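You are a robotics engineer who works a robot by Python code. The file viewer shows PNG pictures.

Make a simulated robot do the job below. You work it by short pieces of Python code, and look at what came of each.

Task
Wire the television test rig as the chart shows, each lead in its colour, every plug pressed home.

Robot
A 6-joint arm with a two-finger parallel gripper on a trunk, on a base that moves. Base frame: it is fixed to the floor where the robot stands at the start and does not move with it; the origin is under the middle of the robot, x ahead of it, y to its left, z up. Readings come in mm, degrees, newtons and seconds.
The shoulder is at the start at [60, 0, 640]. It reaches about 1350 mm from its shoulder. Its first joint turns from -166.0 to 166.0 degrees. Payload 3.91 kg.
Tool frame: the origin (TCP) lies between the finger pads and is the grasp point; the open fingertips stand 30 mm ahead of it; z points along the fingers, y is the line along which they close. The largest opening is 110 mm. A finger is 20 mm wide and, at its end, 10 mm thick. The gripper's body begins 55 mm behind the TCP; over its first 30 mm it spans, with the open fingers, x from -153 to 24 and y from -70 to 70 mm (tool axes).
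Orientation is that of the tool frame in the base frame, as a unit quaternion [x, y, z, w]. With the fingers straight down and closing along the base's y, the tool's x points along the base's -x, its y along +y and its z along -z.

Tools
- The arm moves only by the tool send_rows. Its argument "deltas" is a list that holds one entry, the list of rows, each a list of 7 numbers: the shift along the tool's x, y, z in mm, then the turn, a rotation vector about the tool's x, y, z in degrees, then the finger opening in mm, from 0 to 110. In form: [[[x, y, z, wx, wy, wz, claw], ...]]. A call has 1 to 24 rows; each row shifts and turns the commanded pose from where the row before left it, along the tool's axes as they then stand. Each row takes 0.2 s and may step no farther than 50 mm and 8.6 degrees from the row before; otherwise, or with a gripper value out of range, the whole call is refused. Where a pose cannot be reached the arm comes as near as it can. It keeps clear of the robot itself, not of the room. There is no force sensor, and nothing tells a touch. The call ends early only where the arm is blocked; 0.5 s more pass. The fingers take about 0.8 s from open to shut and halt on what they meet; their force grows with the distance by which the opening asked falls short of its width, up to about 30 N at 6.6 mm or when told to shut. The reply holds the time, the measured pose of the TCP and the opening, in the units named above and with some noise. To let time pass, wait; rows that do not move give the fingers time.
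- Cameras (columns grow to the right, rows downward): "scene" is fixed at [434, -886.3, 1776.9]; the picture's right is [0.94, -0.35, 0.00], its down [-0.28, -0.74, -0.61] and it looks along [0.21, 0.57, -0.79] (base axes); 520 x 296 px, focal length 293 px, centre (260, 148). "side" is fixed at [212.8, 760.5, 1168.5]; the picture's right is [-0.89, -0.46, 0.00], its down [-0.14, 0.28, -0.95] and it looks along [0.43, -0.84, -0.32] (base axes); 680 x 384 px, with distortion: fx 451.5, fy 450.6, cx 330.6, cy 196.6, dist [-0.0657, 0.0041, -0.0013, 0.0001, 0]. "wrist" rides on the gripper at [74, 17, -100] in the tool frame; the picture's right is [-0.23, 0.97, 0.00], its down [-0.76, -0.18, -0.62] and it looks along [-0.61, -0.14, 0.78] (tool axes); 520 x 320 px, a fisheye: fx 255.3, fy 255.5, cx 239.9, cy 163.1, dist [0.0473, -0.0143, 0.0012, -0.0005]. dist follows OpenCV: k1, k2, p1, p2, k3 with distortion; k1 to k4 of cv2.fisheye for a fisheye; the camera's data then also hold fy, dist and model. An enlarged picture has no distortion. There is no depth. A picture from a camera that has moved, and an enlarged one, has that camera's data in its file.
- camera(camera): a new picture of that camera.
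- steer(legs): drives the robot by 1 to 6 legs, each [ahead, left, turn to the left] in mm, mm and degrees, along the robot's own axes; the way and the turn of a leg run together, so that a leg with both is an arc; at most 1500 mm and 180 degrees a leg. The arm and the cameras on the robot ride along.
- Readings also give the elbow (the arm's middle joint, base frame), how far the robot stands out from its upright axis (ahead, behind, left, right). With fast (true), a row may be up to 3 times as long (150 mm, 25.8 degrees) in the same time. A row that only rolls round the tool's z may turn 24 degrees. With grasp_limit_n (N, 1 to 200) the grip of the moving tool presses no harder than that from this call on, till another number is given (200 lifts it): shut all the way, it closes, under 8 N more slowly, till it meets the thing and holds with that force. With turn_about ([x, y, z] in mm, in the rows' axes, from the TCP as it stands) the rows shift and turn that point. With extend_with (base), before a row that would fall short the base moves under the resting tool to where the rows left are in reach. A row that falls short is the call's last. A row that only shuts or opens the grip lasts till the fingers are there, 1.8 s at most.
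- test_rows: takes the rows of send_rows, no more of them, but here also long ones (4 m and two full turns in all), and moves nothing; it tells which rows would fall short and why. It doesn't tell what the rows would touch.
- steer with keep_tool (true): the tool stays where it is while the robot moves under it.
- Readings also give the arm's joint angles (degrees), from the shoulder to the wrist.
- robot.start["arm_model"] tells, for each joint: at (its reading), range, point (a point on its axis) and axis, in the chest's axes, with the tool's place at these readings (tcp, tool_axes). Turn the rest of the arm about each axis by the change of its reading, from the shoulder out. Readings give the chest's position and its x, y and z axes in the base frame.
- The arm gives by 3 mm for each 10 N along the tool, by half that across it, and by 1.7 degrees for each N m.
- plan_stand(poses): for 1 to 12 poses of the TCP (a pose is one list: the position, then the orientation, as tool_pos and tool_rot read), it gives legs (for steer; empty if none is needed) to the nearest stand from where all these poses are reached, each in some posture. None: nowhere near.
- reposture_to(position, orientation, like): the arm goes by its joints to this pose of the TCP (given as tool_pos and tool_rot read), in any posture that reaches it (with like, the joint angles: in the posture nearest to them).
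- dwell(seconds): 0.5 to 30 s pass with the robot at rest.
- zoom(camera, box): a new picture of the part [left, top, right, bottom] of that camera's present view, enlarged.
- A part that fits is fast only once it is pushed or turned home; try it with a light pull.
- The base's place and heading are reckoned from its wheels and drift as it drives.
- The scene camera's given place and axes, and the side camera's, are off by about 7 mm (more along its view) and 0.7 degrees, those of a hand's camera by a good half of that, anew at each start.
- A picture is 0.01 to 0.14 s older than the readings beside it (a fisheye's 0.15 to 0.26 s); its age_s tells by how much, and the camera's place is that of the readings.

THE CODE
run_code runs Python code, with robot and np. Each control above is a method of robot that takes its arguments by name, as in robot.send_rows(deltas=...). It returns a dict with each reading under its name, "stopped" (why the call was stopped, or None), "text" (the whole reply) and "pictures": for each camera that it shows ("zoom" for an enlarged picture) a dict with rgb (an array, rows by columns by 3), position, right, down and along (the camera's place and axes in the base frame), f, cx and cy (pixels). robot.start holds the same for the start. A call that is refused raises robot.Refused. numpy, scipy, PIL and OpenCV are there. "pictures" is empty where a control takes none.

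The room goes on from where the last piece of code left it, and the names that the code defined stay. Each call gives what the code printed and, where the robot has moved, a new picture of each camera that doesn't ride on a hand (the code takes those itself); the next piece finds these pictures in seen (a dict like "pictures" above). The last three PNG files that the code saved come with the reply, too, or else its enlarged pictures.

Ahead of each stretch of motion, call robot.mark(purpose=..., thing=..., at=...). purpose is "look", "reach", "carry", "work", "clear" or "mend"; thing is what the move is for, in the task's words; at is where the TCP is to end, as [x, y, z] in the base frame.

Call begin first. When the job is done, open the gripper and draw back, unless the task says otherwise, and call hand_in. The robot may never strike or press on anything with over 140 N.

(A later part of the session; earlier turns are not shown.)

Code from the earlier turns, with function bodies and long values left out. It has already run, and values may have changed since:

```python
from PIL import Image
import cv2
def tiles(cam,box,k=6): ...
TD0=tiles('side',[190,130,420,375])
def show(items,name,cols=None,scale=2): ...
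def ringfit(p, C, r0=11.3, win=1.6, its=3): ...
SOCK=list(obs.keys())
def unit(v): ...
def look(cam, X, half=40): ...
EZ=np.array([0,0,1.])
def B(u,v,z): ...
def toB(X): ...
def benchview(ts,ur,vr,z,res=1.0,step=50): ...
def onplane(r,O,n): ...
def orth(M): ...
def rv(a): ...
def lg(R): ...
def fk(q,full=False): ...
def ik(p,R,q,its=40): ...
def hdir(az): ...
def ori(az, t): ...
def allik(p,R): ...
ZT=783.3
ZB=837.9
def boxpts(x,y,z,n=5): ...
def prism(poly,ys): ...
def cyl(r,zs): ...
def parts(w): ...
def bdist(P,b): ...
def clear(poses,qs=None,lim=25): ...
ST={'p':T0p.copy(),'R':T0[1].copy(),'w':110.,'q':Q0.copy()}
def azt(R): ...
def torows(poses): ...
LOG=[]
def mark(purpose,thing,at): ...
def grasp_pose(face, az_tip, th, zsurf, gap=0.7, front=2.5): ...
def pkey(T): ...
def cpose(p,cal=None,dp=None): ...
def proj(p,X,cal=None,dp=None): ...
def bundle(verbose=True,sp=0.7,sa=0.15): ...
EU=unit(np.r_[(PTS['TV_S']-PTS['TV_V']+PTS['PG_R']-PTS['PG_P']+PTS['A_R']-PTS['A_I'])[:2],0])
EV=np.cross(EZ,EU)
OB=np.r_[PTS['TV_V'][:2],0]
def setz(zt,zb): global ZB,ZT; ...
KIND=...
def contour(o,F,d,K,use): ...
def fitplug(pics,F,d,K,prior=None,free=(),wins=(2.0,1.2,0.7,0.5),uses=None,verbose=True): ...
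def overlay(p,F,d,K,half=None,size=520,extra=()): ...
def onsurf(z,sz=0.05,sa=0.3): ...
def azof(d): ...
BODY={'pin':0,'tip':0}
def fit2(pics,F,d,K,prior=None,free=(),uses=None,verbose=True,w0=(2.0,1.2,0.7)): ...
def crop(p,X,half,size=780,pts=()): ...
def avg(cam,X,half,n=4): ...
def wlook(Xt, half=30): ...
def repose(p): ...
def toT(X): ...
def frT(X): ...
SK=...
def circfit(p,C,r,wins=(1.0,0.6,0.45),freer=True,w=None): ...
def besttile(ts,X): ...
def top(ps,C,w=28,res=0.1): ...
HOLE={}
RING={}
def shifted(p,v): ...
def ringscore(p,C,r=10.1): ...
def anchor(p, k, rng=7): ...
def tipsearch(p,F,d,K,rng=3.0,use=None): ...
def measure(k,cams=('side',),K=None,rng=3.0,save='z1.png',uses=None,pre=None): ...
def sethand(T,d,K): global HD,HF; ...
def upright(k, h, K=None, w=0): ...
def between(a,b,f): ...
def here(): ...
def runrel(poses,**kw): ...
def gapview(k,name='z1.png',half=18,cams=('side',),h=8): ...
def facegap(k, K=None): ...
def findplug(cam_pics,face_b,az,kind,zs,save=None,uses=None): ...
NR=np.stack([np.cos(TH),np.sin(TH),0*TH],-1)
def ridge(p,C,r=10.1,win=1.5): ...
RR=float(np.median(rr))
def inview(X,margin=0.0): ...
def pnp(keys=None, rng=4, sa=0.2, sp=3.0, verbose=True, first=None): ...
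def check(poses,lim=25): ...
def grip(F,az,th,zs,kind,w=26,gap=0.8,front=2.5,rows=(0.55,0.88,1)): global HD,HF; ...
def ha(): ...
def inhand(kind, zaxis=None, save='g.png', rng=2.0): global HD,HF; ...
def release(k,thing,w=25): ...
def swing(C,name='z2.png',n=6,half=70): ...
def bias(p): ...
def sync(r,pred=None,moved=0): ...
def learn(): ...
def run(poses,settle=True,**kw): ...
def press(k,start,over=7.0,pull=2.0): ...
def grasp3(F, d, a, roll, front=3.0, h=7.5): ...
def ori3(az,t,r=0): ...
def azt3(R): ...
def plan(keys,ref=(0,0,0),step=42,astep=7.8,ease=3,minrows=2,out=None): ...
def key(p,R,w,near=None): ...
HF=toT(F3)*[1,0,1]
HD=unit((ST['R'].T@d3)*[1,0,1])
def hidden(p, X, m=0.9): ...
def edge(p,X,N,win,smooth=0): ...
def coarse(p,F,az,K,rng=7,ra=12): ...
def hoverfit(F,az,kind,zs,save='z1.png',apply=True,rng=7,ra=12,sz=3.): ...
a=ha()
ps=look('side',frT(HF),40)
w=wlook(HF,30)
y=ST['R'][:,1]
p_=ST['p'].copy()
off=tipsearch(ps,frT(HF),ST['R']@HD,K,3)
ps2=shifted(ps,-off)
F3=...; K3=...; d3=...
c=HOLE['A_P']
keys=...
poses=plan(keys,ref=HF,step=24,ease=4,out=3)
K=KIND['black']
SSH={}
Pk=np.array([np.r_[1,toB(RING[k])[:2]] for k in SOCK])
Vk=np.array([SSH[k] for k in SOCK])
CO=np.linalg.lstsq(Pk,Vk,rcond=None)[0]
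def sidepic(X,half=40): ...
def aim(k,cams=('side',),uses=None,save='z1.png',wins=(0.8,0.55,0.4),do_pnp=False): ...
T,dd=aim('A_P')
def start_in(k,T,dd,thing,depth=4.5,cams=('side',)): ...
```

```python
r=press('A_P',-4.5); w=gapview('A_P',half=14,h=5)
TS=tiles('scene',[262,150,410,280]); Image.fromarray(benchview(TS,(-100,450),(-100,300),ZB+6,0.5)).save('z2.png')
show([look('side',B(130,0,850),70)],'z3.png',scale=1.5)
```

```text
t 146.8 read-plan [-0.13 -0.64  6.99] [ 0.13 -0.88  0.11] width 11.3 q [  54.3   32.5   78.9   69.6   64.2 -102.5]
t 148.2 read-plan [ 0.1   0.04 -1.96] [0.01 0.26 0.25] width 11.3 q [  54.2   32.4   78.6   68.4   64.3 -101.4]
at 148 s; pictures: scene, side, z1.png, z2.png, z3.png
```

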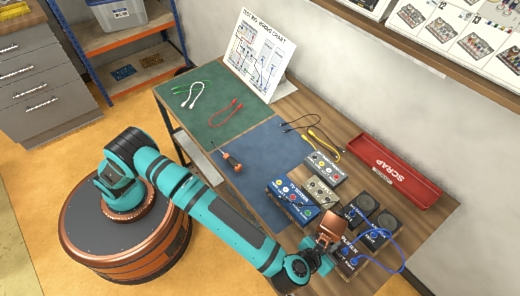

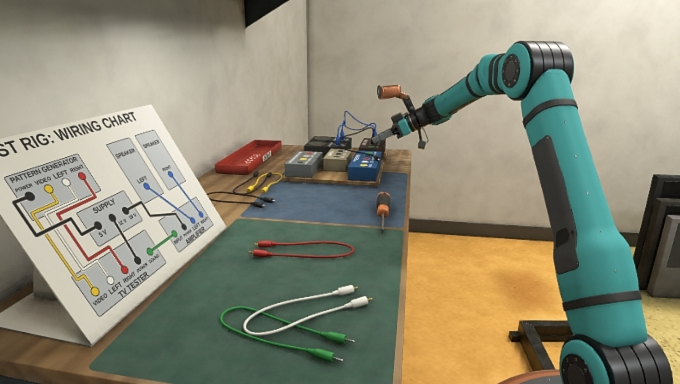

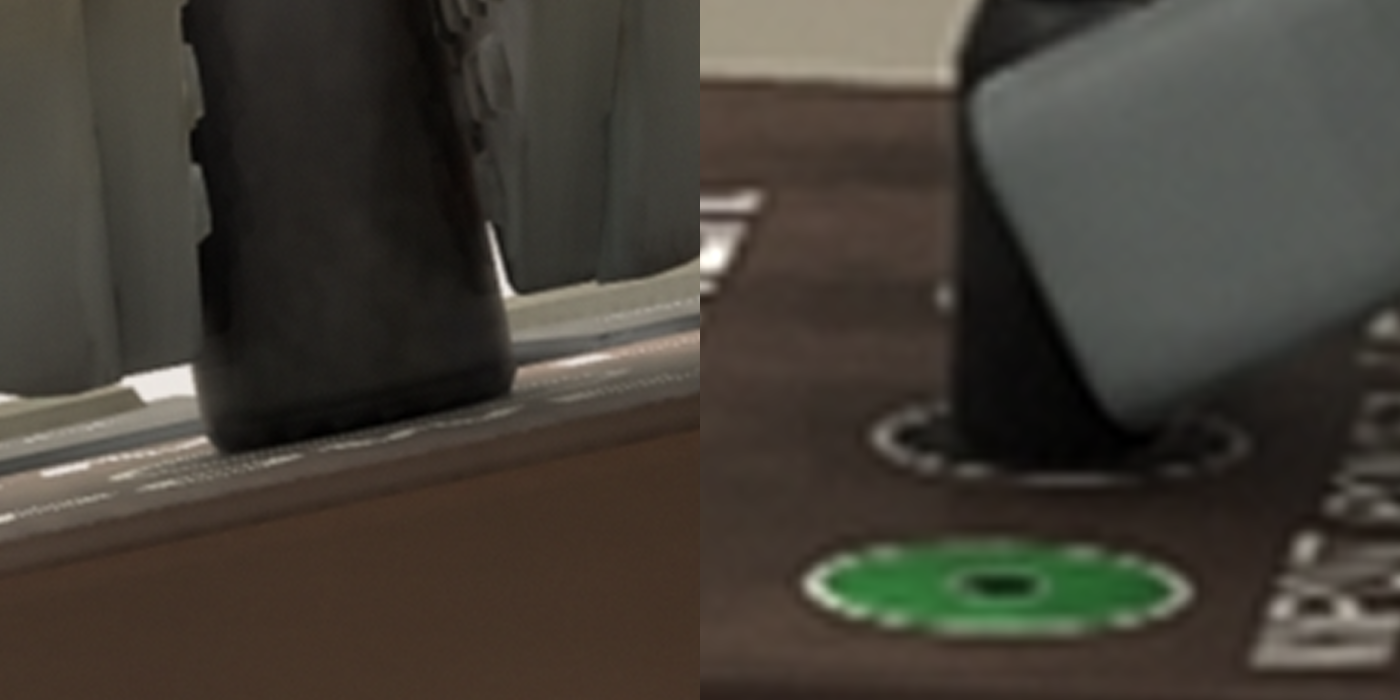

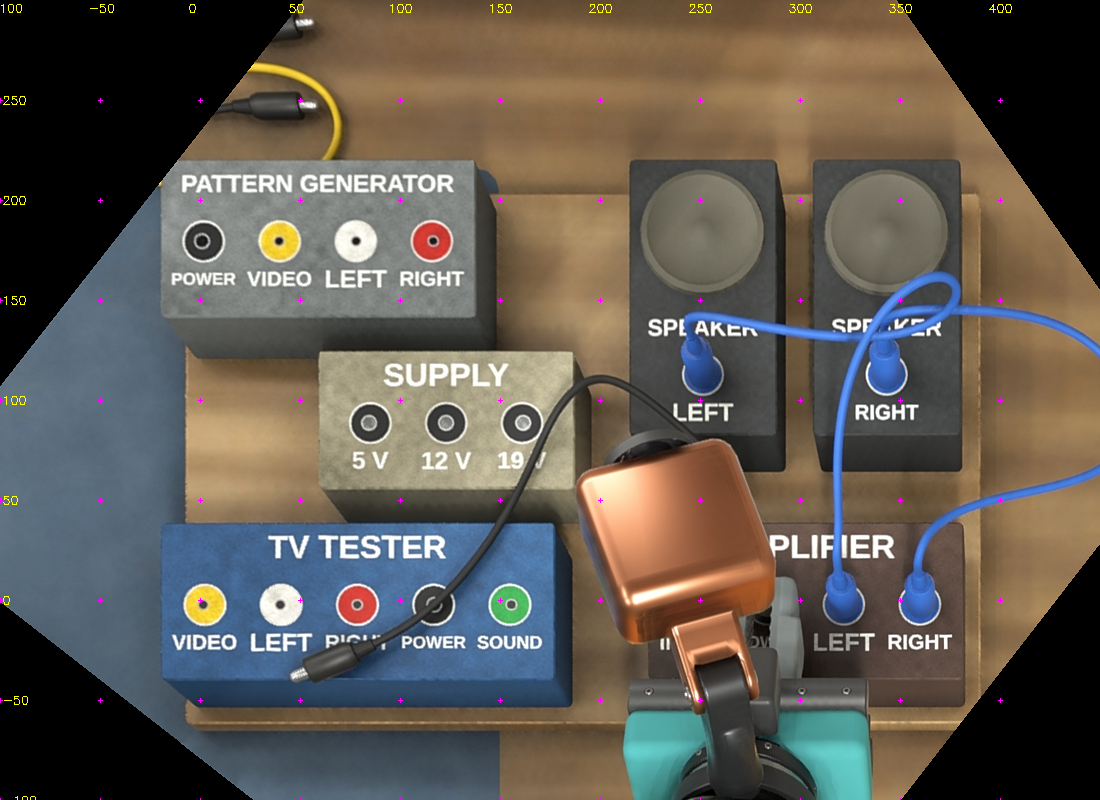

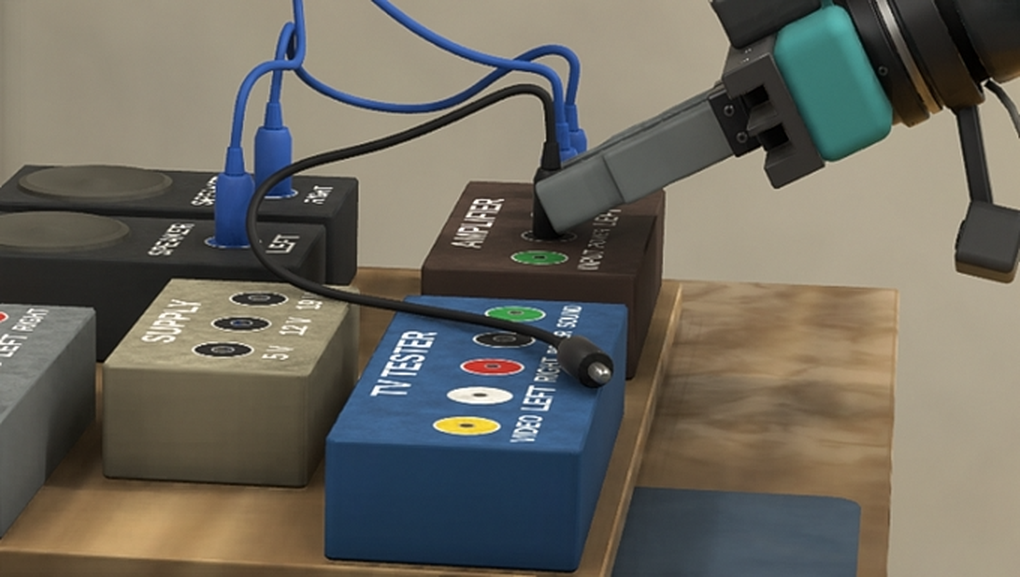

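```python
k0=release('A_P','black plug in amplifier POWER',22)
F=B(53,-35,ZB+6.22); azp=200.; azg=194.; pg,Rg=grasp_pose(F,azg,27,ZB)
keys=[k0,(B(215,-85,935),72,38,28),(B(105,-45,935),30,-8,32),(pg+[0,0,24],azg-180,-27,34)]
poses=plan(keys,step=40)
if check(poses):
    mark('reach','black lead, second plug',pg); r=run(poses); pnp(); learn()
    F2,az2=hoverfit(F,azp,'black',ZB,apply=False,sz=0.5)
    show([look('side',B(130,0,860),70)],'z3.png',scale=1.5)
```

```text
t 149.2 read-plan [0.7  0.9  2.22] [-0.16 -0.18  0.25] width 21.8 q [  54.2   32.5   78.4   68.7   64.3 -101.7]
rows 18 max step 32.2 7.8 | q min [  39.   18.   72.   -0.   55. -101.] max [ 56.  32.  84.  68. 104.  20.] end [ 39.  29.  72.   9. 104.  20.] dq [ 2.  4.  2.  9.  6. 11.] 
near: {('tips', 'AMP'): (11.6, 0), ('tips', 'plug A_L'): (10.4, 0), ('tips', 'plug A_P'): (4.0, 0), ('fing', 'AMP'): (22.6, 0), ('fing', 'plug A_L'): (22.2, 0), ('fing', 'plug A_P'): (22.3, 0), ('tips', 'TV'): (24.7, 17)}
t 154.1 read-plan [ 1.18 -0.48  0.93] [-0.22  0.17  0.12] width 33.9 q [ 39.1  28.5  72.4   9.  104.2  20.2]
  pnp {'TV_V': 72, 'S5': 72, 'PG_V': 72} res 0.32 shift [0.87 0.36 1.09] turn [-0.07 -0.08  0.07] sd [0.07 0.11 0.09 0.08 0.05 0.02]
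  bias [ 2.   0.6 -2.1]
fit: n 45 median 0.64 sd [0.06 0.09 0.37 0.55 0.98] {}
plug at [ 53.9  -35.28 846.  ] az -157.4 pitch 0.0 hand is higher than thought by -3.27
at 154 s; pictures: scene, side, z1.png, z3.png
```

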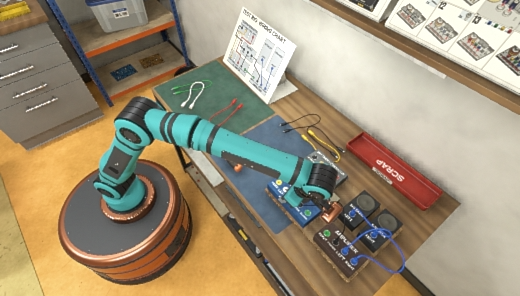

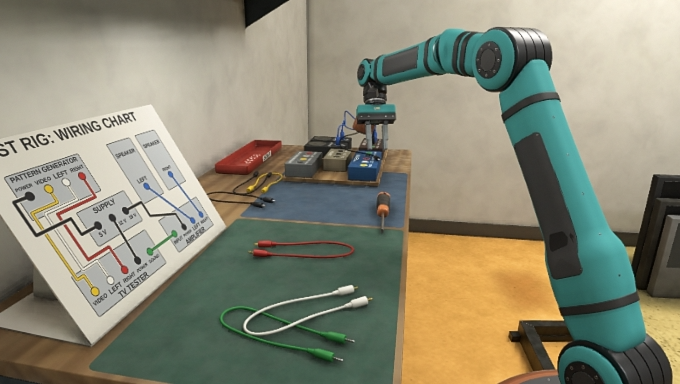

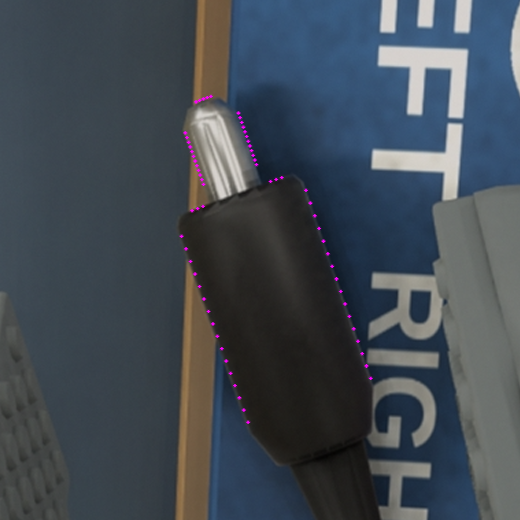

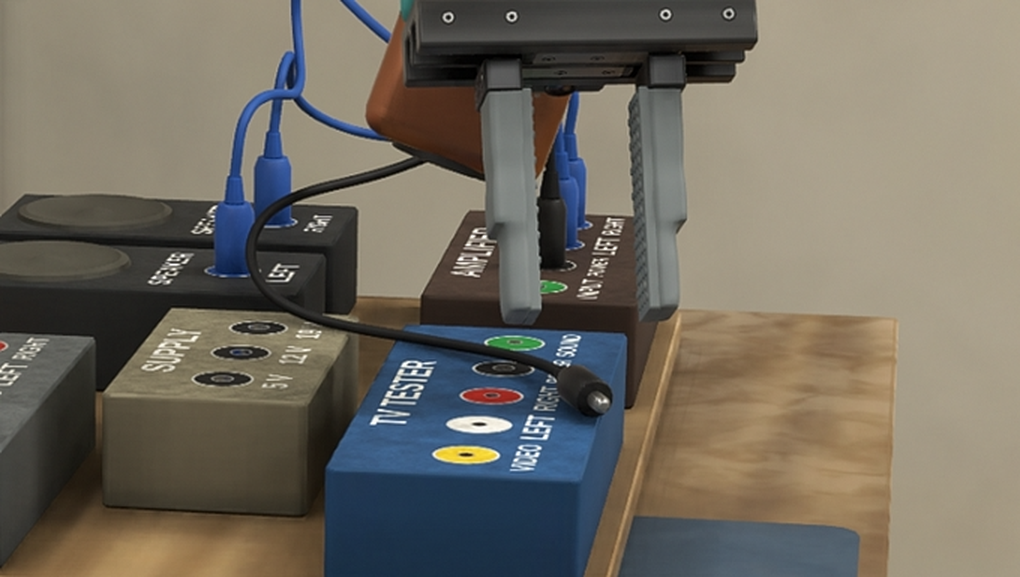

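```python
w=wlook(toT(F2-4*hdir(az2)),33); ps=sidepic(F2)
F3,d3,K3=fitplug([w],np.r_[F2[:2],ZB+6.5],hdir(az2),K,onsurf(ZB+6.5,0.02,0.5),free=('rb',),wins=(0.6,0.45,0.4),uses=[BODY]); print(toB(F3),azof(d3))
F4,d4,K4=fitplug([w,ps],F3,d3,K3,None,free=('rb',),wins=(0.6,0.45,0.4),uses=[BODY,{'pin':0}]); print(toB(F4),azof(d4),d4)
show([overlay(p,F4,d4,K4,size=700) for p in (w,ps)],'z1.png',scale=1)
```

```text
fit: n 46 median 0.31 sd [0.04 0.05 0.1  0.22 0.38 0.01] {'rb': np.float64(6.389)}
[ 53.94 -35.59 843.02] -157.21841694752334
fit: n 87 median 0.63 sd [0.04 0.05 0.1  0.21 0.36 0.01] {'rb': np.float64(6.391)}
[ 53.87 -35.65 842.74] -157.2949365286701 [-0.64  0.77  0.02]
at 154 s; pictures: z1.png
```

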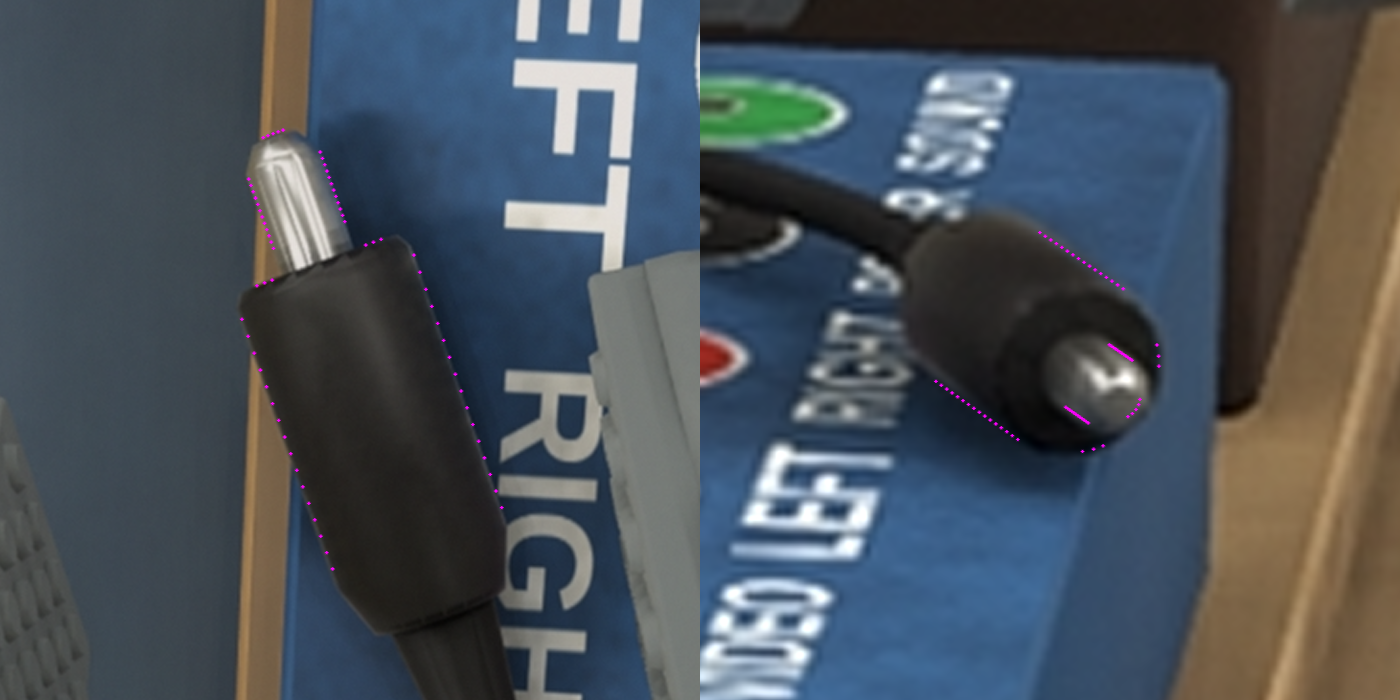

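```python
KIND['black'].update(rb=6.39); K=KIND['black']
azg=198.; Fg=F4-15*hdir(202.7)+15*hdir(azg)
r=grip(Fg,azg,27,ZB-0.15,'black',w=24,front=2.8,gap=0.6); pnp(rng=2); inhand('black',ZB+6.25)
ps=sidepic(F4); show([overlay(ps,frT(HF),ST['R']@HD,K)],'z1.png',scale=1)
c=HOLE['S19']; f0=frT(HF); a=ha(); az0,t0_=azt(ST['R'])
keys=[(f0+[0,0,28]+3*EU,az0,-22,0),(B(105,20,965),12,14,0),(B(175,100,985),5,50,0),(B(192,115,915),0,a,0),(B(170,98,872),0,a,0),(c+[0,0,9.2+9],0,a,0)]
poses=plan(keys,ref=HF,step=34); ok=check(poses); check([(c-ori(0,a)@HF,ori(0,a),13)])
```

```text
rows 4 max step 14.6 3.2 | q min [ 39.  29.  73.   8. 102.  16.] max [ 39.  29.  74.   8. 103.  17.] end [ 39.  29.  74.   8. 102.  16.] dq [0. 0. 1. 1. 1. 3.] 
near: {('tips', 'TV'): (0.5, 3)}
t 156.1 read-plan [0.26 0.24 0.92] [ 0.21 -0.1   0.02] width 10.8 q [ 38.6  29.2  74.1   7.9 102.4  16.4]
hand [11.   0.  34.2] 63.0
  pnp {'TV_R': 42, 'TV_V': 72, 'S5': 52} res 0.43 shift [0.23 0.9  0.52] turn [0.13 0.24 0.12] sd [0.04 0.09 0.16 0.13 0.05 0.02]
  in hand [11.33 -0.06 35.03] rim [0.77 0.56 0.25 0.67 0.69 0.66]
rows 17 max step 33.9 7.8 | q min [ 24.  19.  72. -78.  44.  17.] max [ 38.  28.  95.   7. 102. 101.] end [ 24.  21.  95. -78.  44. 101.] dq [ 2.  2.  5. 13.  7. 13.] 
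near: {('tips', 'TV'): (12.2, 0), ('orange', 'plug A_P'): (24.1, 0), ('cam', 'PG'): (21.2, 16), ('tips', 'SUP'): (21.7, 16)}
rows 1 max step 130.3 91.6 | q min [ 24.  22.  96. -79.  43. 103.] max [ 24.  22.  96. -79.  43. 103.] end [ 24.  22.  96. -79.  43. 103.] dq [15.  7. 22. 87. 59. 87.] 
near: {('tips', 'SUP'): (3.5, 0), ('fing', 'SUP'): (13.9, 0), ('cam', 'PG'): (19.3, 0)}
at 156 s; pictures: scene, side, g.png, z1.png
```

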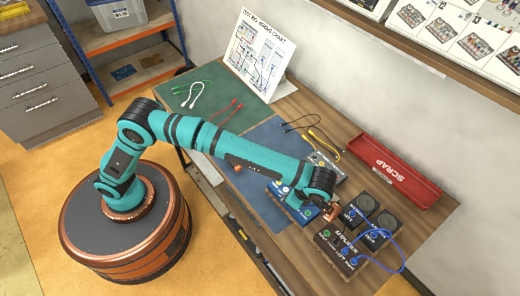

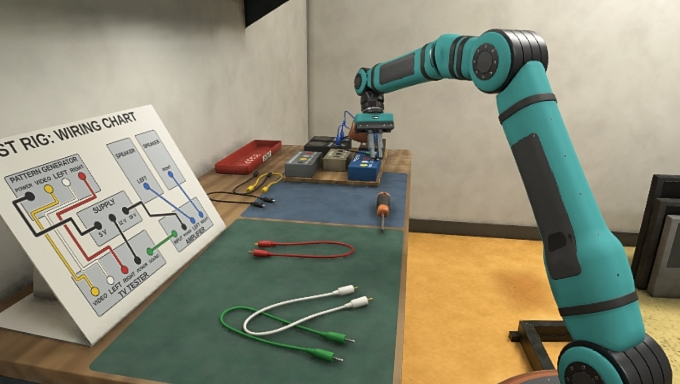

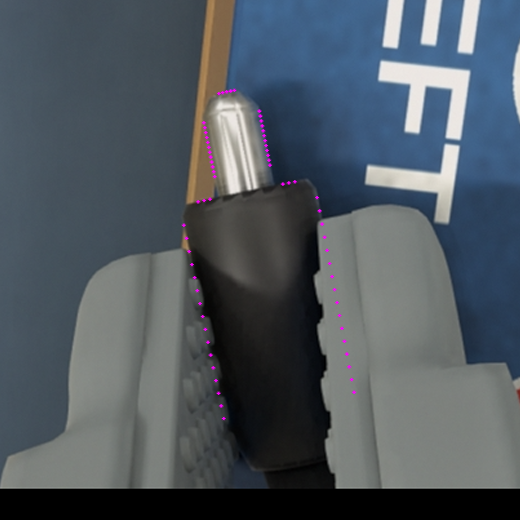

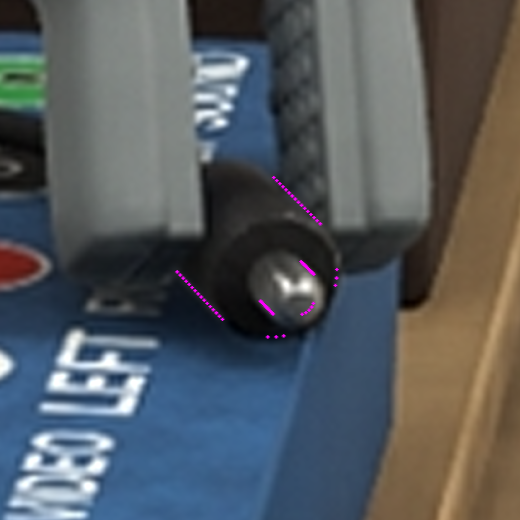

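```python
mark('carry','black lead, second plug to supply 19 V',poses[-1][0]); r=run(poses)
show([look('scene',B(220,70,860),120)],'z2.png'); pnp(first='S19',rng=5); learn()
T,dd=aim('S19',cams=('side','scene'))
```

```text
t 160.6 read-plan [-0.83 -1.33  0.23] [ 0.02 -0.15 -0.  ] width 10.8 q [ 24.   21.4  94.6 -77.5  43.7 100.8]
  pnp {'S19': 72, 'S5': 72, 'S12': 72, 'PG_R': 72, 'TV_P': 72, 'TV_S': 62} res 0.21 shift [-0.68 -0.08  0.66] turn [ 0.03  0.14 -0.08] sd [0.02 0.03 0.01 0.01 0.01 0.02]
  bias [ 3.9  0.8 -1.7]
fit: n 102 median 0.49 sd [0.04 0.13 0.04 0.42 0.43] {}
  predicted tip-hole [-1.5  -1.24  9.81] | fitted [-0.2  -1.4   9.69] tilt [-0.25 -0.07]
at 161 s; pictures: scene, side, z2.png, z1.png
```

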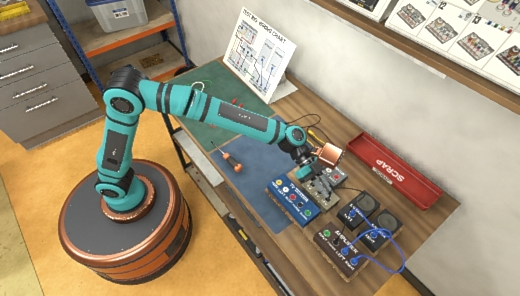

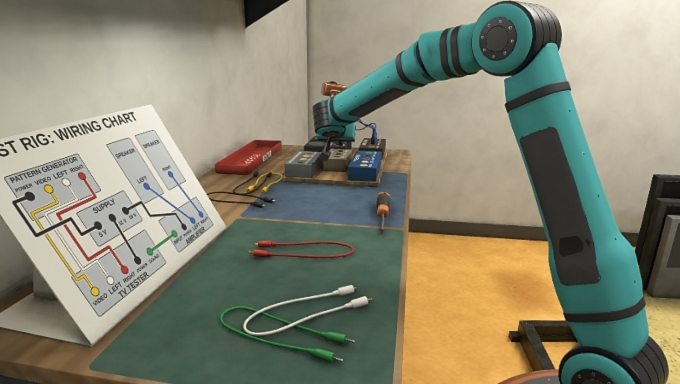

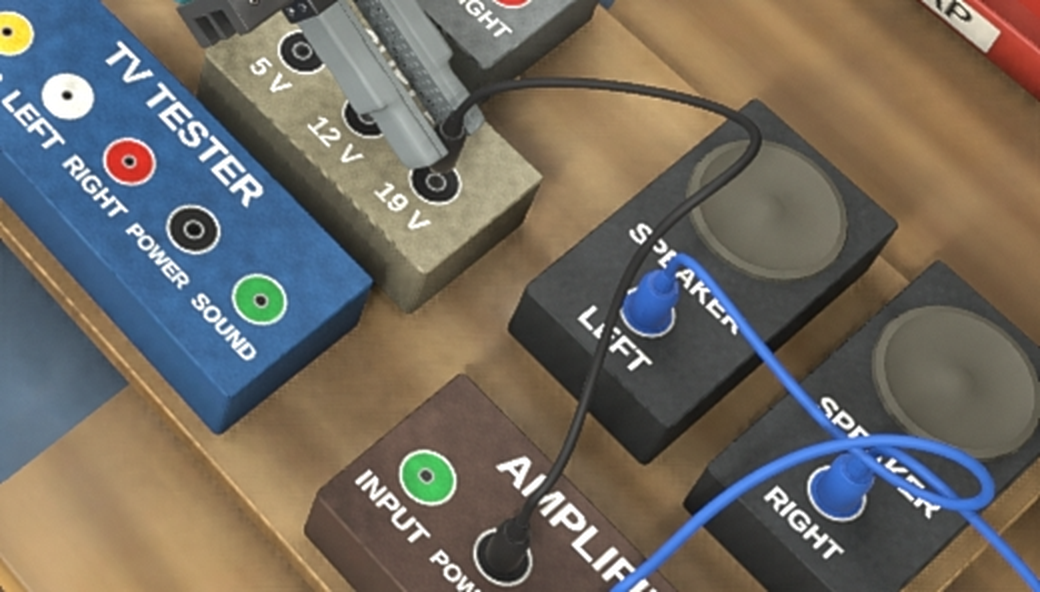

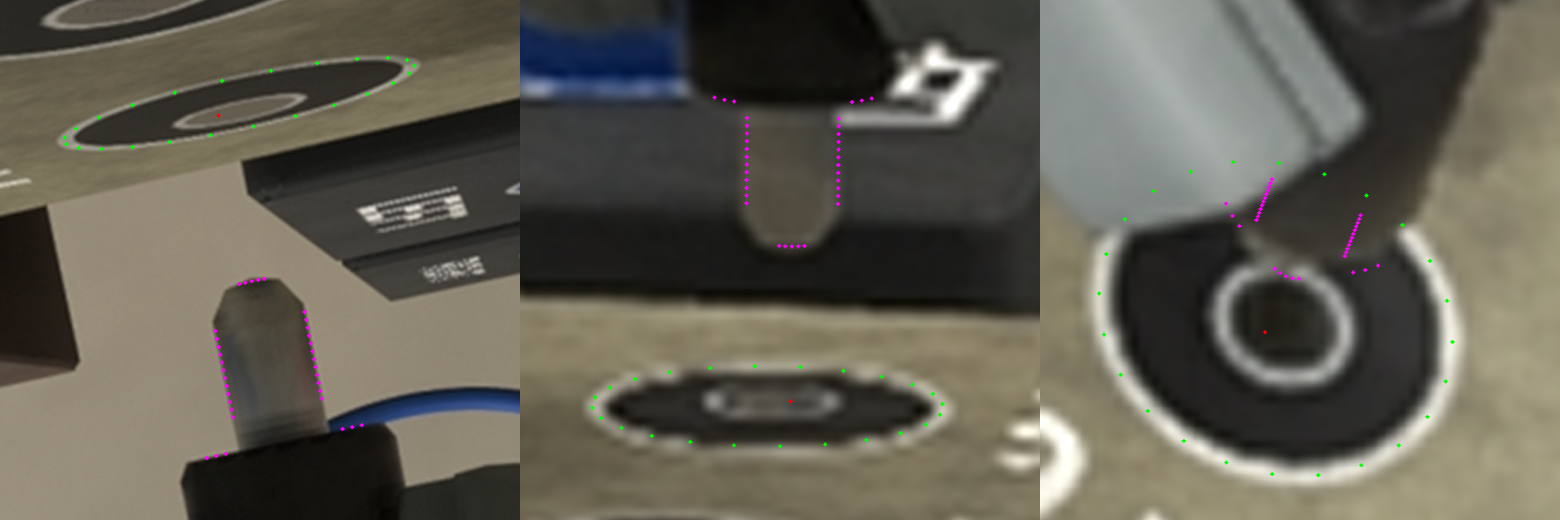

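```python
T=(T+frT(HF+K['lp']*HD))/2
r=start_in('S19',T,dd,'press the black plug into supply 19 V',cams=('side','scene'))
```

```text
t 162.6 read-plan [ 1.69 -0.42  1.21] [-0.41 -0.13 -0.17] width 10.8 q [ 23.9  22.1  95.3 -79.7  43.6 103.5]
  slip along plug [-0.04 -0.04 -0.05 -0.03 -0.01 -0.  ]
at 163 s; pictures: scene, side, z1.png
```

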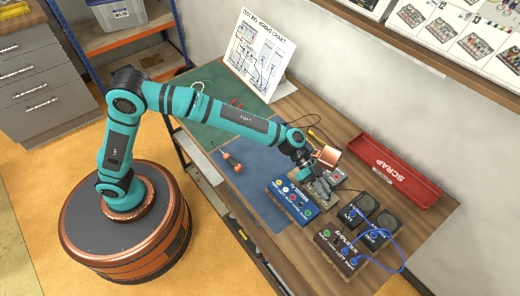

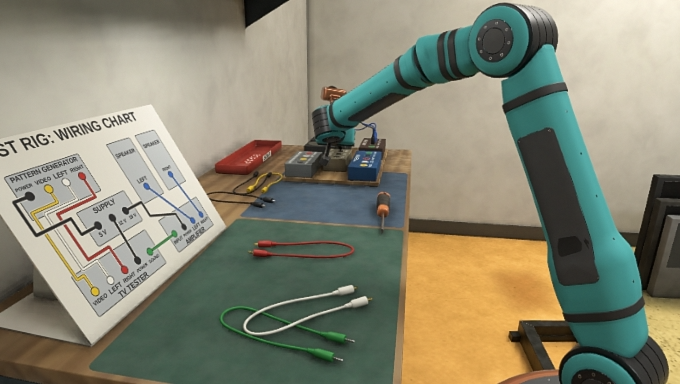

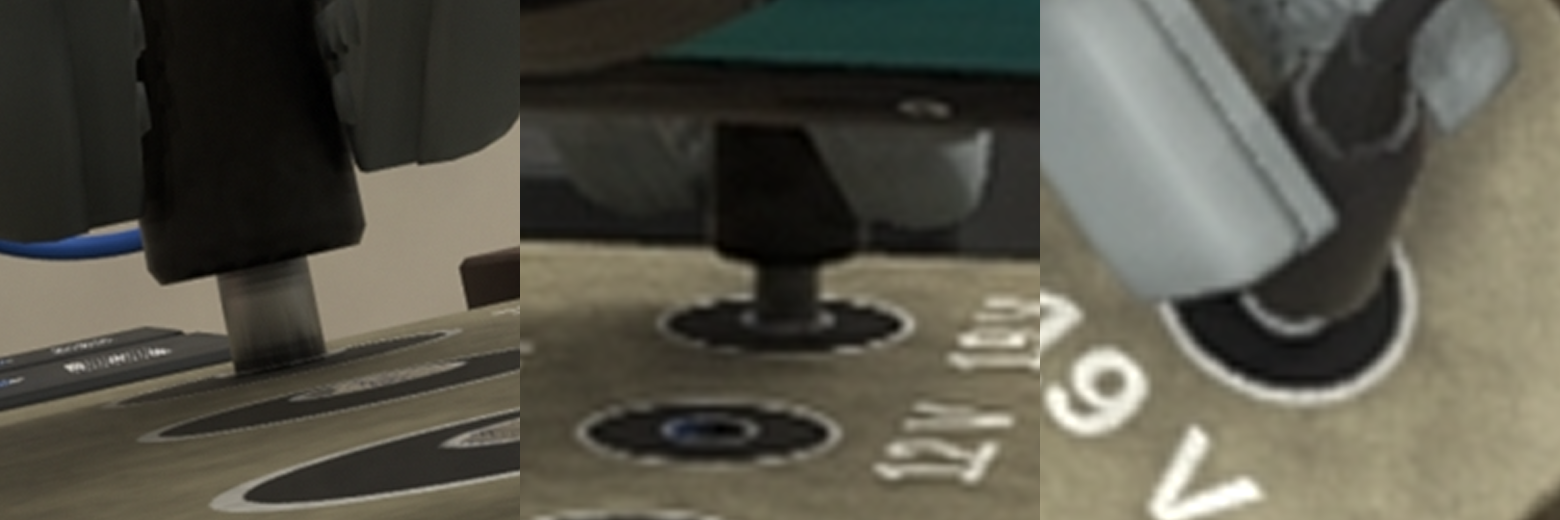

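```python
r=press('S19',-4.5); w=gapview('S19',half=14,h=5)
show([look('side',B(-700,20,786),85)],'z2.png')
pg_=look('side',B(-745,-35,788),40); pc=look('scene',B(-745,-35,788),40)
Kg=KIND['green']
for f in ((-765,-45),(-728,-54)):
    F_,az_=coarse(pg_,B(*f,ZT+6),-102,Kg,rng=8,ra=14)
    F_,d_,K_=fitplug([pg_],F_,hdir(az_),Kg,onsurf(ZT+6,0.1,1),free=('rb',),wins=(0.9,0.6,0.45),uses=[BODY]); print(toB(F_),azof(d_))
```

```text
t 163.5 read-plan [-0.19 -0.47  6.27] [-1.05 -0.46 -0.06] width 10.8 q [ 23.9  22.4  95.8 -81.4  43.6 105.4]
t 164.7 read-plan [ 0.58 -0.49 -1.61] [-0.08  0.05 -0.07] width 10.8 q [ 23.9  22.2  95.4 -79.4  43.5 103.4]
fit: n 46 median 0.13 sd [0.11 0.25 0.21 0.43 1.23 0.01] {'rb': np.float64(5.983)}
[-764.14  -46.39  787.5 ] -103.89028568720468
fit: n 46 median 0.17 sd [0.11 0.28 0.21 0.55 1.28 0.02] {'rb': np.float64(6.004)}
[-724.39  -56.17  787.51] -100.11168404548145
at 165 s; pictures: scene, side, z1.png, z2.png
```

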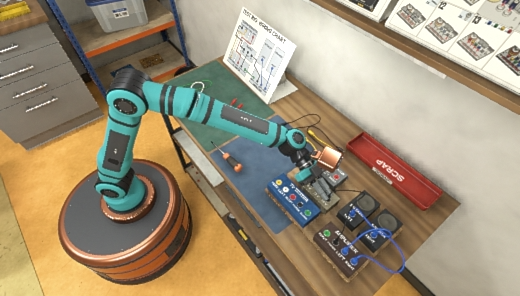

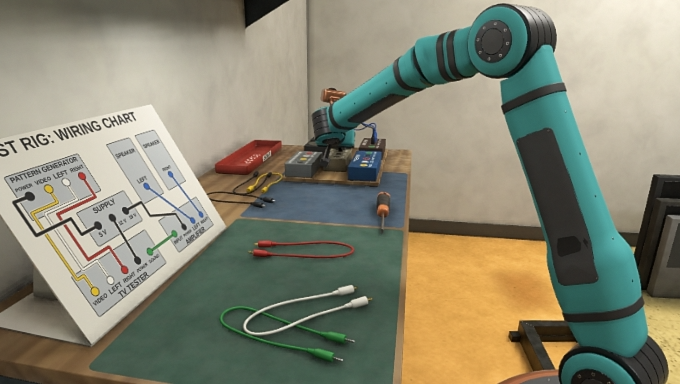

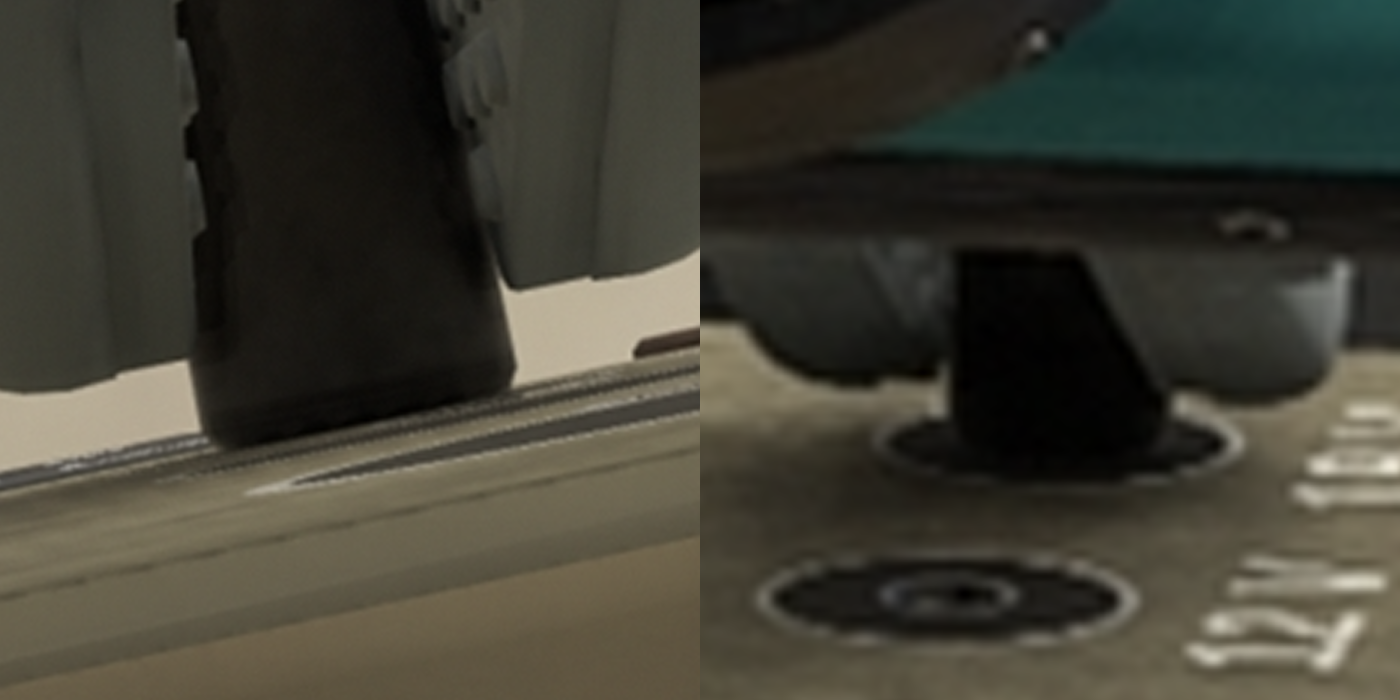

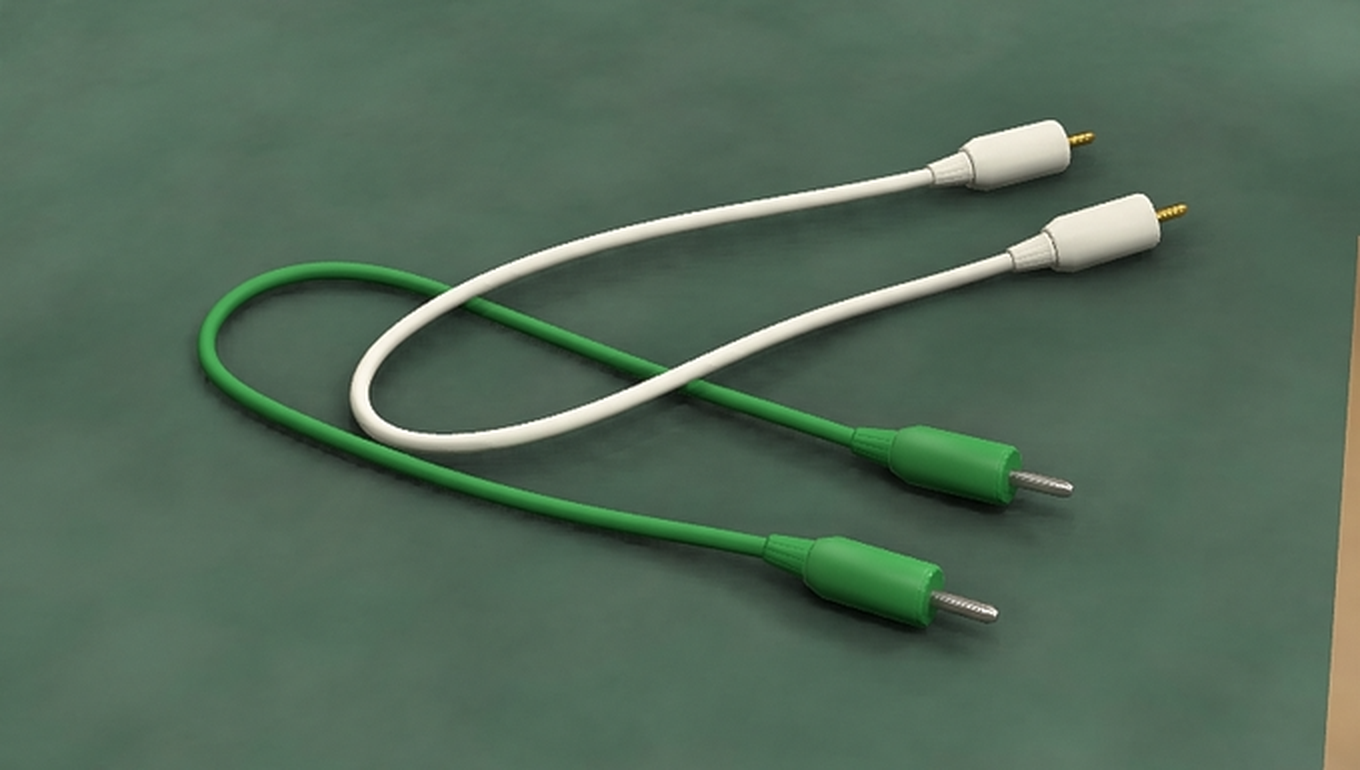

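```python
k0=release('S19','black plug in supply 19 V',22)
K=KIND['green']; K.update(rb=5.99); F=B(-764.1,-46.4,ZT+6); azp=-103.9; pg,Rg=grasp_pose(F,azp,27,ZT)
keys=[k0,(B(20,80,945),8,46,28),(B(-330,30,985),38,10,32),(B(-660,-10,915),70,-20,34),(pg+[0,0,24],azp+180,-27,35)]
poses=plan(keys,step=48)
if check(poses):
    mark('reach','green lead, first plug',pg); r=run(poses)
    F2,az2=hoverfit(F,azp,'green',ZT,apply=False,rng=9)
    ps=look('side',ST['p']-[0,0,35],40)
    cs=[frT([x,s*(ST['width']/2+0.3),30]) for x in(9.8,-9.8) for s in(1,-1)]+[F2+14*hdir(az2)]
    q,im=crop(ps,ST['p']-[0,0,38]+20*hdir(az2),32,900,cs); show([im],'z2.png',scale=1); print([proj(q,c)[0] for c in cs])
```

```text
t 165.9 read-plan [0.75 1.03 1.19] [-0.17 -0.3  -0.08] width 22.1 q [ 23.8  22.2  95.5 -79.8  43.5 104. ]
rows 23 max step 46.8 7.6 | q min [-35.  -7.  96. -78.  44.  27.] max [ 23.  21. 113.  13.  90. 103.] end [-35.   3. 113.  13.  87.  29.] dq [ 4.  4.  1. 13.  4. 13.] 
near: {('tips', 'SUP'): (13.8, 0), ('tips', 'plug S19'): (4.2, 0), ('fing', 'SUP'): (24.3, 0), ('fing', 'plug S19'): (23.1, 0), ('cam', 'PG'): (18.7, 0), ('tips', 'table'): (24.7, 22)}
t 172.5 read-plan [ 5.88  0.95 -5.35] [-0.54 -0.39  0.05] width 34.9 q [-34.3   3.6 114.   13.2  85.9  27.8]
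fit: n 45 median 0.13 sd [0.1  0.02 0.34 0.53 0.97] {}
plug at [-767.42  -47.24  785.78] az -103.8 pitch -0.3 hand is higher than thought by 1.66
[array([374.61, 421.56]), array([580.1, 130.2]), array([147.15, 460.65]), array([361.08, 172.03]), array([701.22, 710.7 ])]
at 172 s; pictures: scene, side, z1.png, z2.png
```

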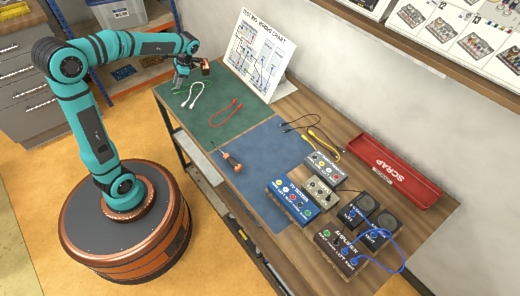

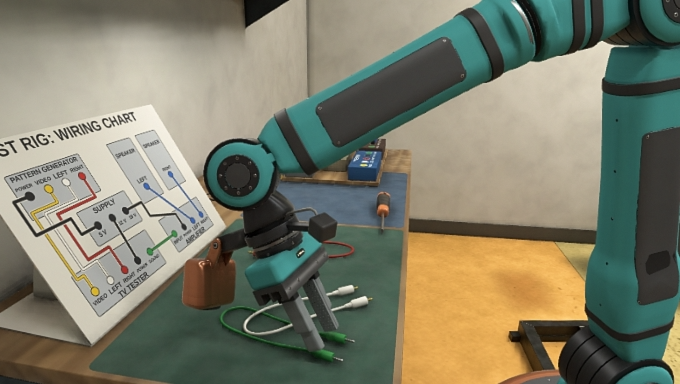

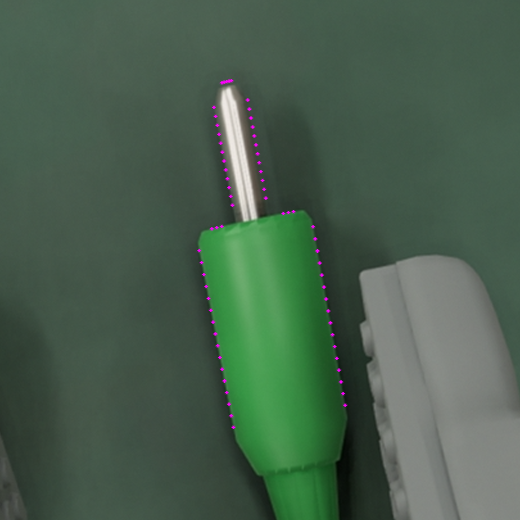

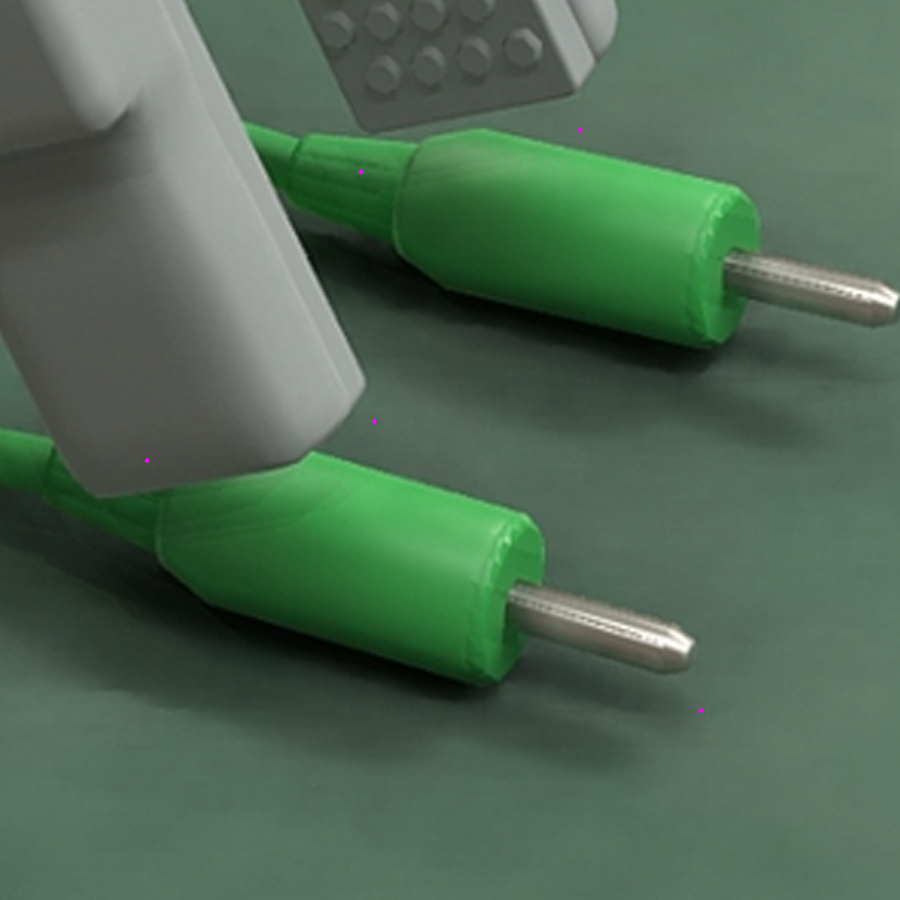

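```python
K.update(rb=5.93,rp=1.65,lp=13.7)
F2,az2=hoverfit(F2,az2,'green',ZT+0.07,apply=False,rng=1,ra=2,sz=0.3)
ST['Rc']=ST['Rm'].copy()
def torows(poses):
    p,R=ST['p'],ST['R']; Rc=ST['Rc']; rows=[]
    for pp,RR,w in poses:
        dR=R.T@RR; rows.append([*map(float,Rc.T@(pp-p+bias(pp)-bias(p))),*map(float,np.degrees(lg(dR))),float(w)]); p,R=pp,RR; Rc=Rc@dR
    return rows
def run(poses,settle=True,loaded=False,**kw):
    rows=torows(poses); moved=np.linalg.norm(poses[-1][0]-ST['p'])+300*np.linalg.norm(lg(poses[-1][1]@ST['R'].T)); ST['Rc']=ST['Rc']@ST['R'].T@poses[-1][1]
    for i in range(0,len(rows),24):
        r=robot.send_rows(deltas=[rows[i:i+24]],**kw)
        if r['stopped'] or 'out of reach' in r['text']: print('STOPPED',r['stopped'],r['text']); break
    if settle: r=robot.dwell(seconds=0.5)
    sync(r,poses[-1],moved); ST['w']=poses[-1][2]; LOG.append((poses[-1],dict(ST)))
    if moved>20 and settle: ST['Rc']=rv(0.3*lg(ST['Rm']@ST['Rc'].T))@ST['Rc']
    print('t',r['t'],'read-plan',toB(ST['pm'])-toB(poses[-1][0]),np.degrees(lg(ST['Rm']@poses[-1][1].T)),'width',r['width'],'q',ST['q'])
    return r
r=grip(F2,az2,27,ZT+0.07,'green',w=24,front=2.8,gap=0.6); inhand('green',ZT+6.0)
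f0=frT(HF); az0,t0_=azt(ST['R']); a=ha()
keys=[(f0+[0,0,25]-6*EU,az0,-26,0),(B(-785,0,880),az0+2,-8,0),(B(-775,75,975),82,22,0),(B(-745,105,1045),86,45,0)]
poses=plan(keys,ref=HF,step=32,ease=2,out=3)
if check(poses):
    mark('carry','green lead, first plug to amplifier INPUT',HOLE['A_I']+[0,0,25]-20*EV); r=run(poses)
    show([look('side',B(-700,40,860),150)],'z1.png')
```

```text
fit: n 45 median 0.12 sd [0.1  0.02 0.31 0.52 0.96] {}
plug at [-767.52  -47.13  787.69] az -103.9 pitch -0.2 hand is higher than thought by -0.22
rows 4 max step 12.8 0.4 | q min [-35.   4. 115.  14.  84.  28.] max [-35.   5. 115.  14.  85.  28.] end [-35.   5. 115.  14.  84.  28.] dq [1. 1. 1. 1. 1. 0.] 
near: {('tips', 'table'): (0.7, 3)}
t 174.4 read-plan [-1.77 -0.47 -0.79] [-0.01  0.14 -0.06] width 10.4 q [-35.2   4.5 115.1  14.1  83.8  27.8]
hand [10.79  0.   34.61] 63.0
  in hand [ 9.76  0.   34.09] rim [-1.13 -1.13 -1.13 -1.18 -1.2  -1.19]
rows 12 max step 31.5 7.7 | q min [-43. -11. 103. -28.  47.  29.] max [-36.   4. 114.  14.  85.  42.] end [-42. -11. 107. -28.  47.  42.] dq [1. 2. 2. 5. 6. 2.] 
near: {('tips', 'table'): (15.9, 0)}
t 177.9 read-plan [-1.81  1.05 -0.03] [-0.16  0.38 -0.34] width 10.4 q [-41.9 -10.7 106.4 -28.1  47.1  41.8]
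at 178 s; pictures: scene, side, g.png, z1.png
```

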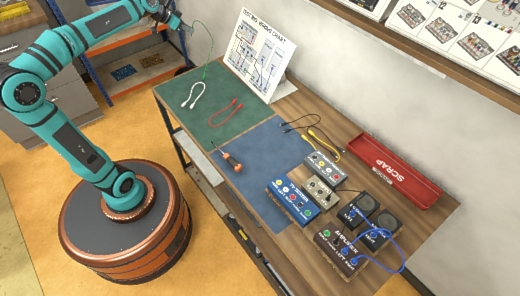

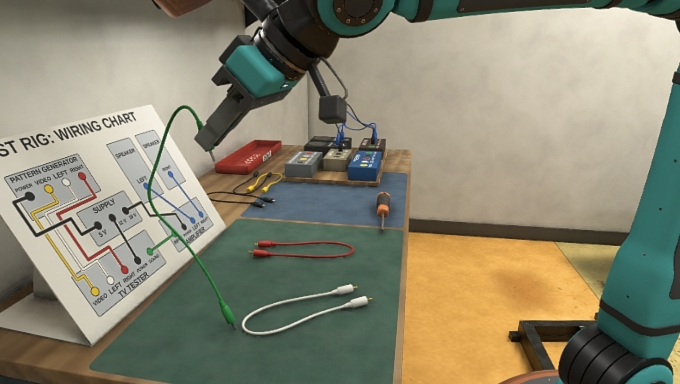

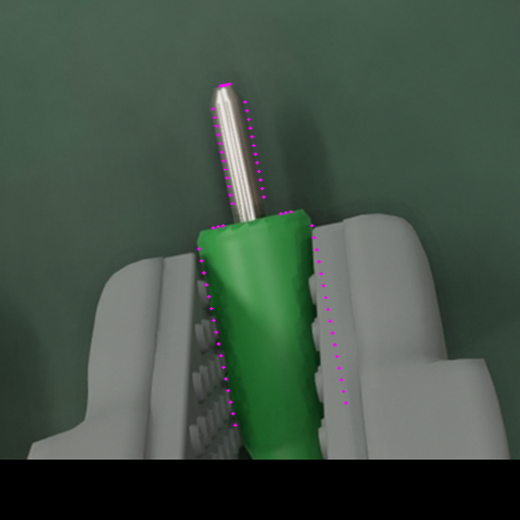

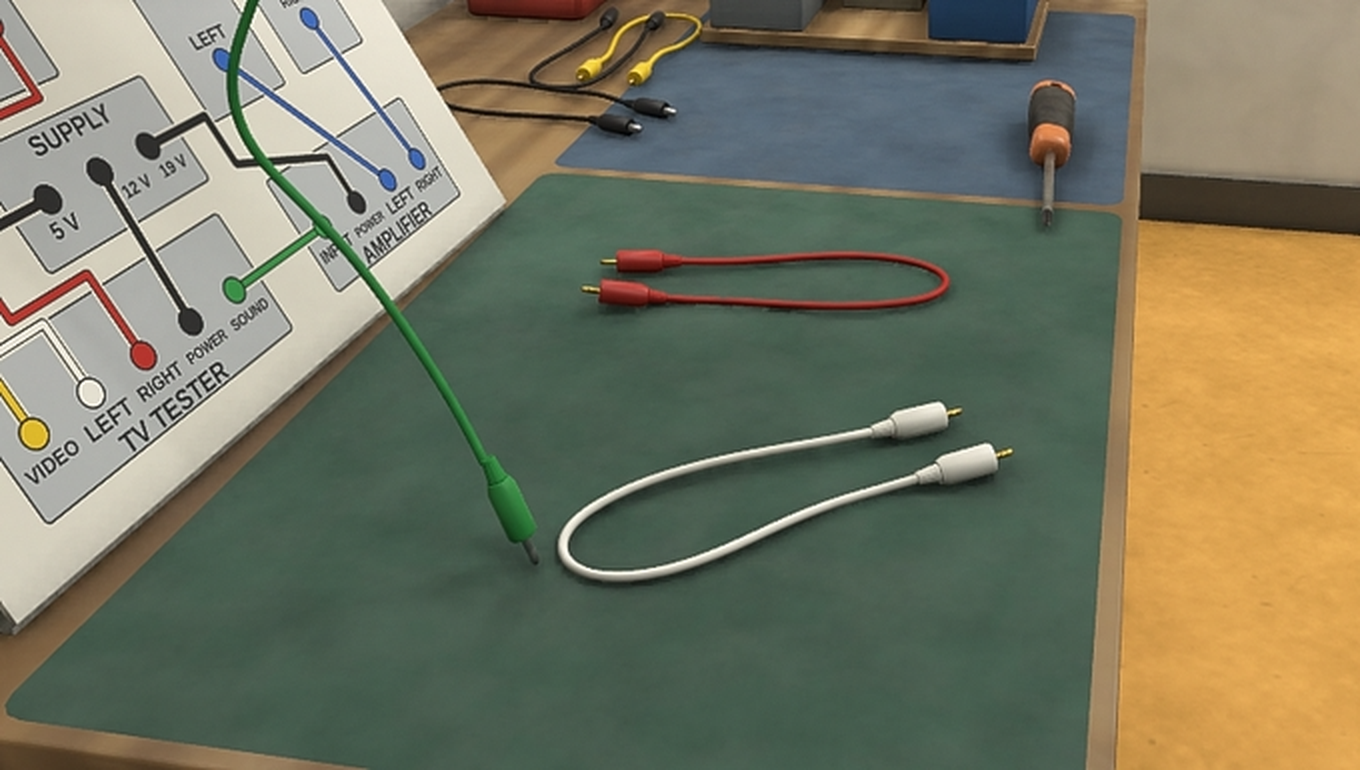

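```python
keys=[(B(-715,85,1105),88,52,0),(B(-520,30,1135),96,58,0),(B(10,-12,1135),108,a,0)]
poses=plan(keys,ref=HF,step=44,ease=5,out=6)
if check(poses):
    r=run(poses); r=robot.dwell(seconds=3)
    show([look('side',B(0,10,1000),210)],'z1.png',scale=1.5); swing(B(0,25,870))
```

```text
rows 24 max step 42.2 3.1 | q min [-42. -25.  82. -30.  36. -88.] max [ 49.   9. 112.  63.  84.  42.] end [ 49.   9.  82.  63.  84. -88.] dq [ 8.  4.  4. 13.  5. 15.] 
near: {}
t 186.2 read-plan [ 0.    0.83 -2.3 ] [-0.03 -0.12  0.29] width 10.4 q [ 48.8   9.3  82.   63.2  83.8 -88.7]
at 189 s; pictures: scene, side, z1.png, z2.png
```

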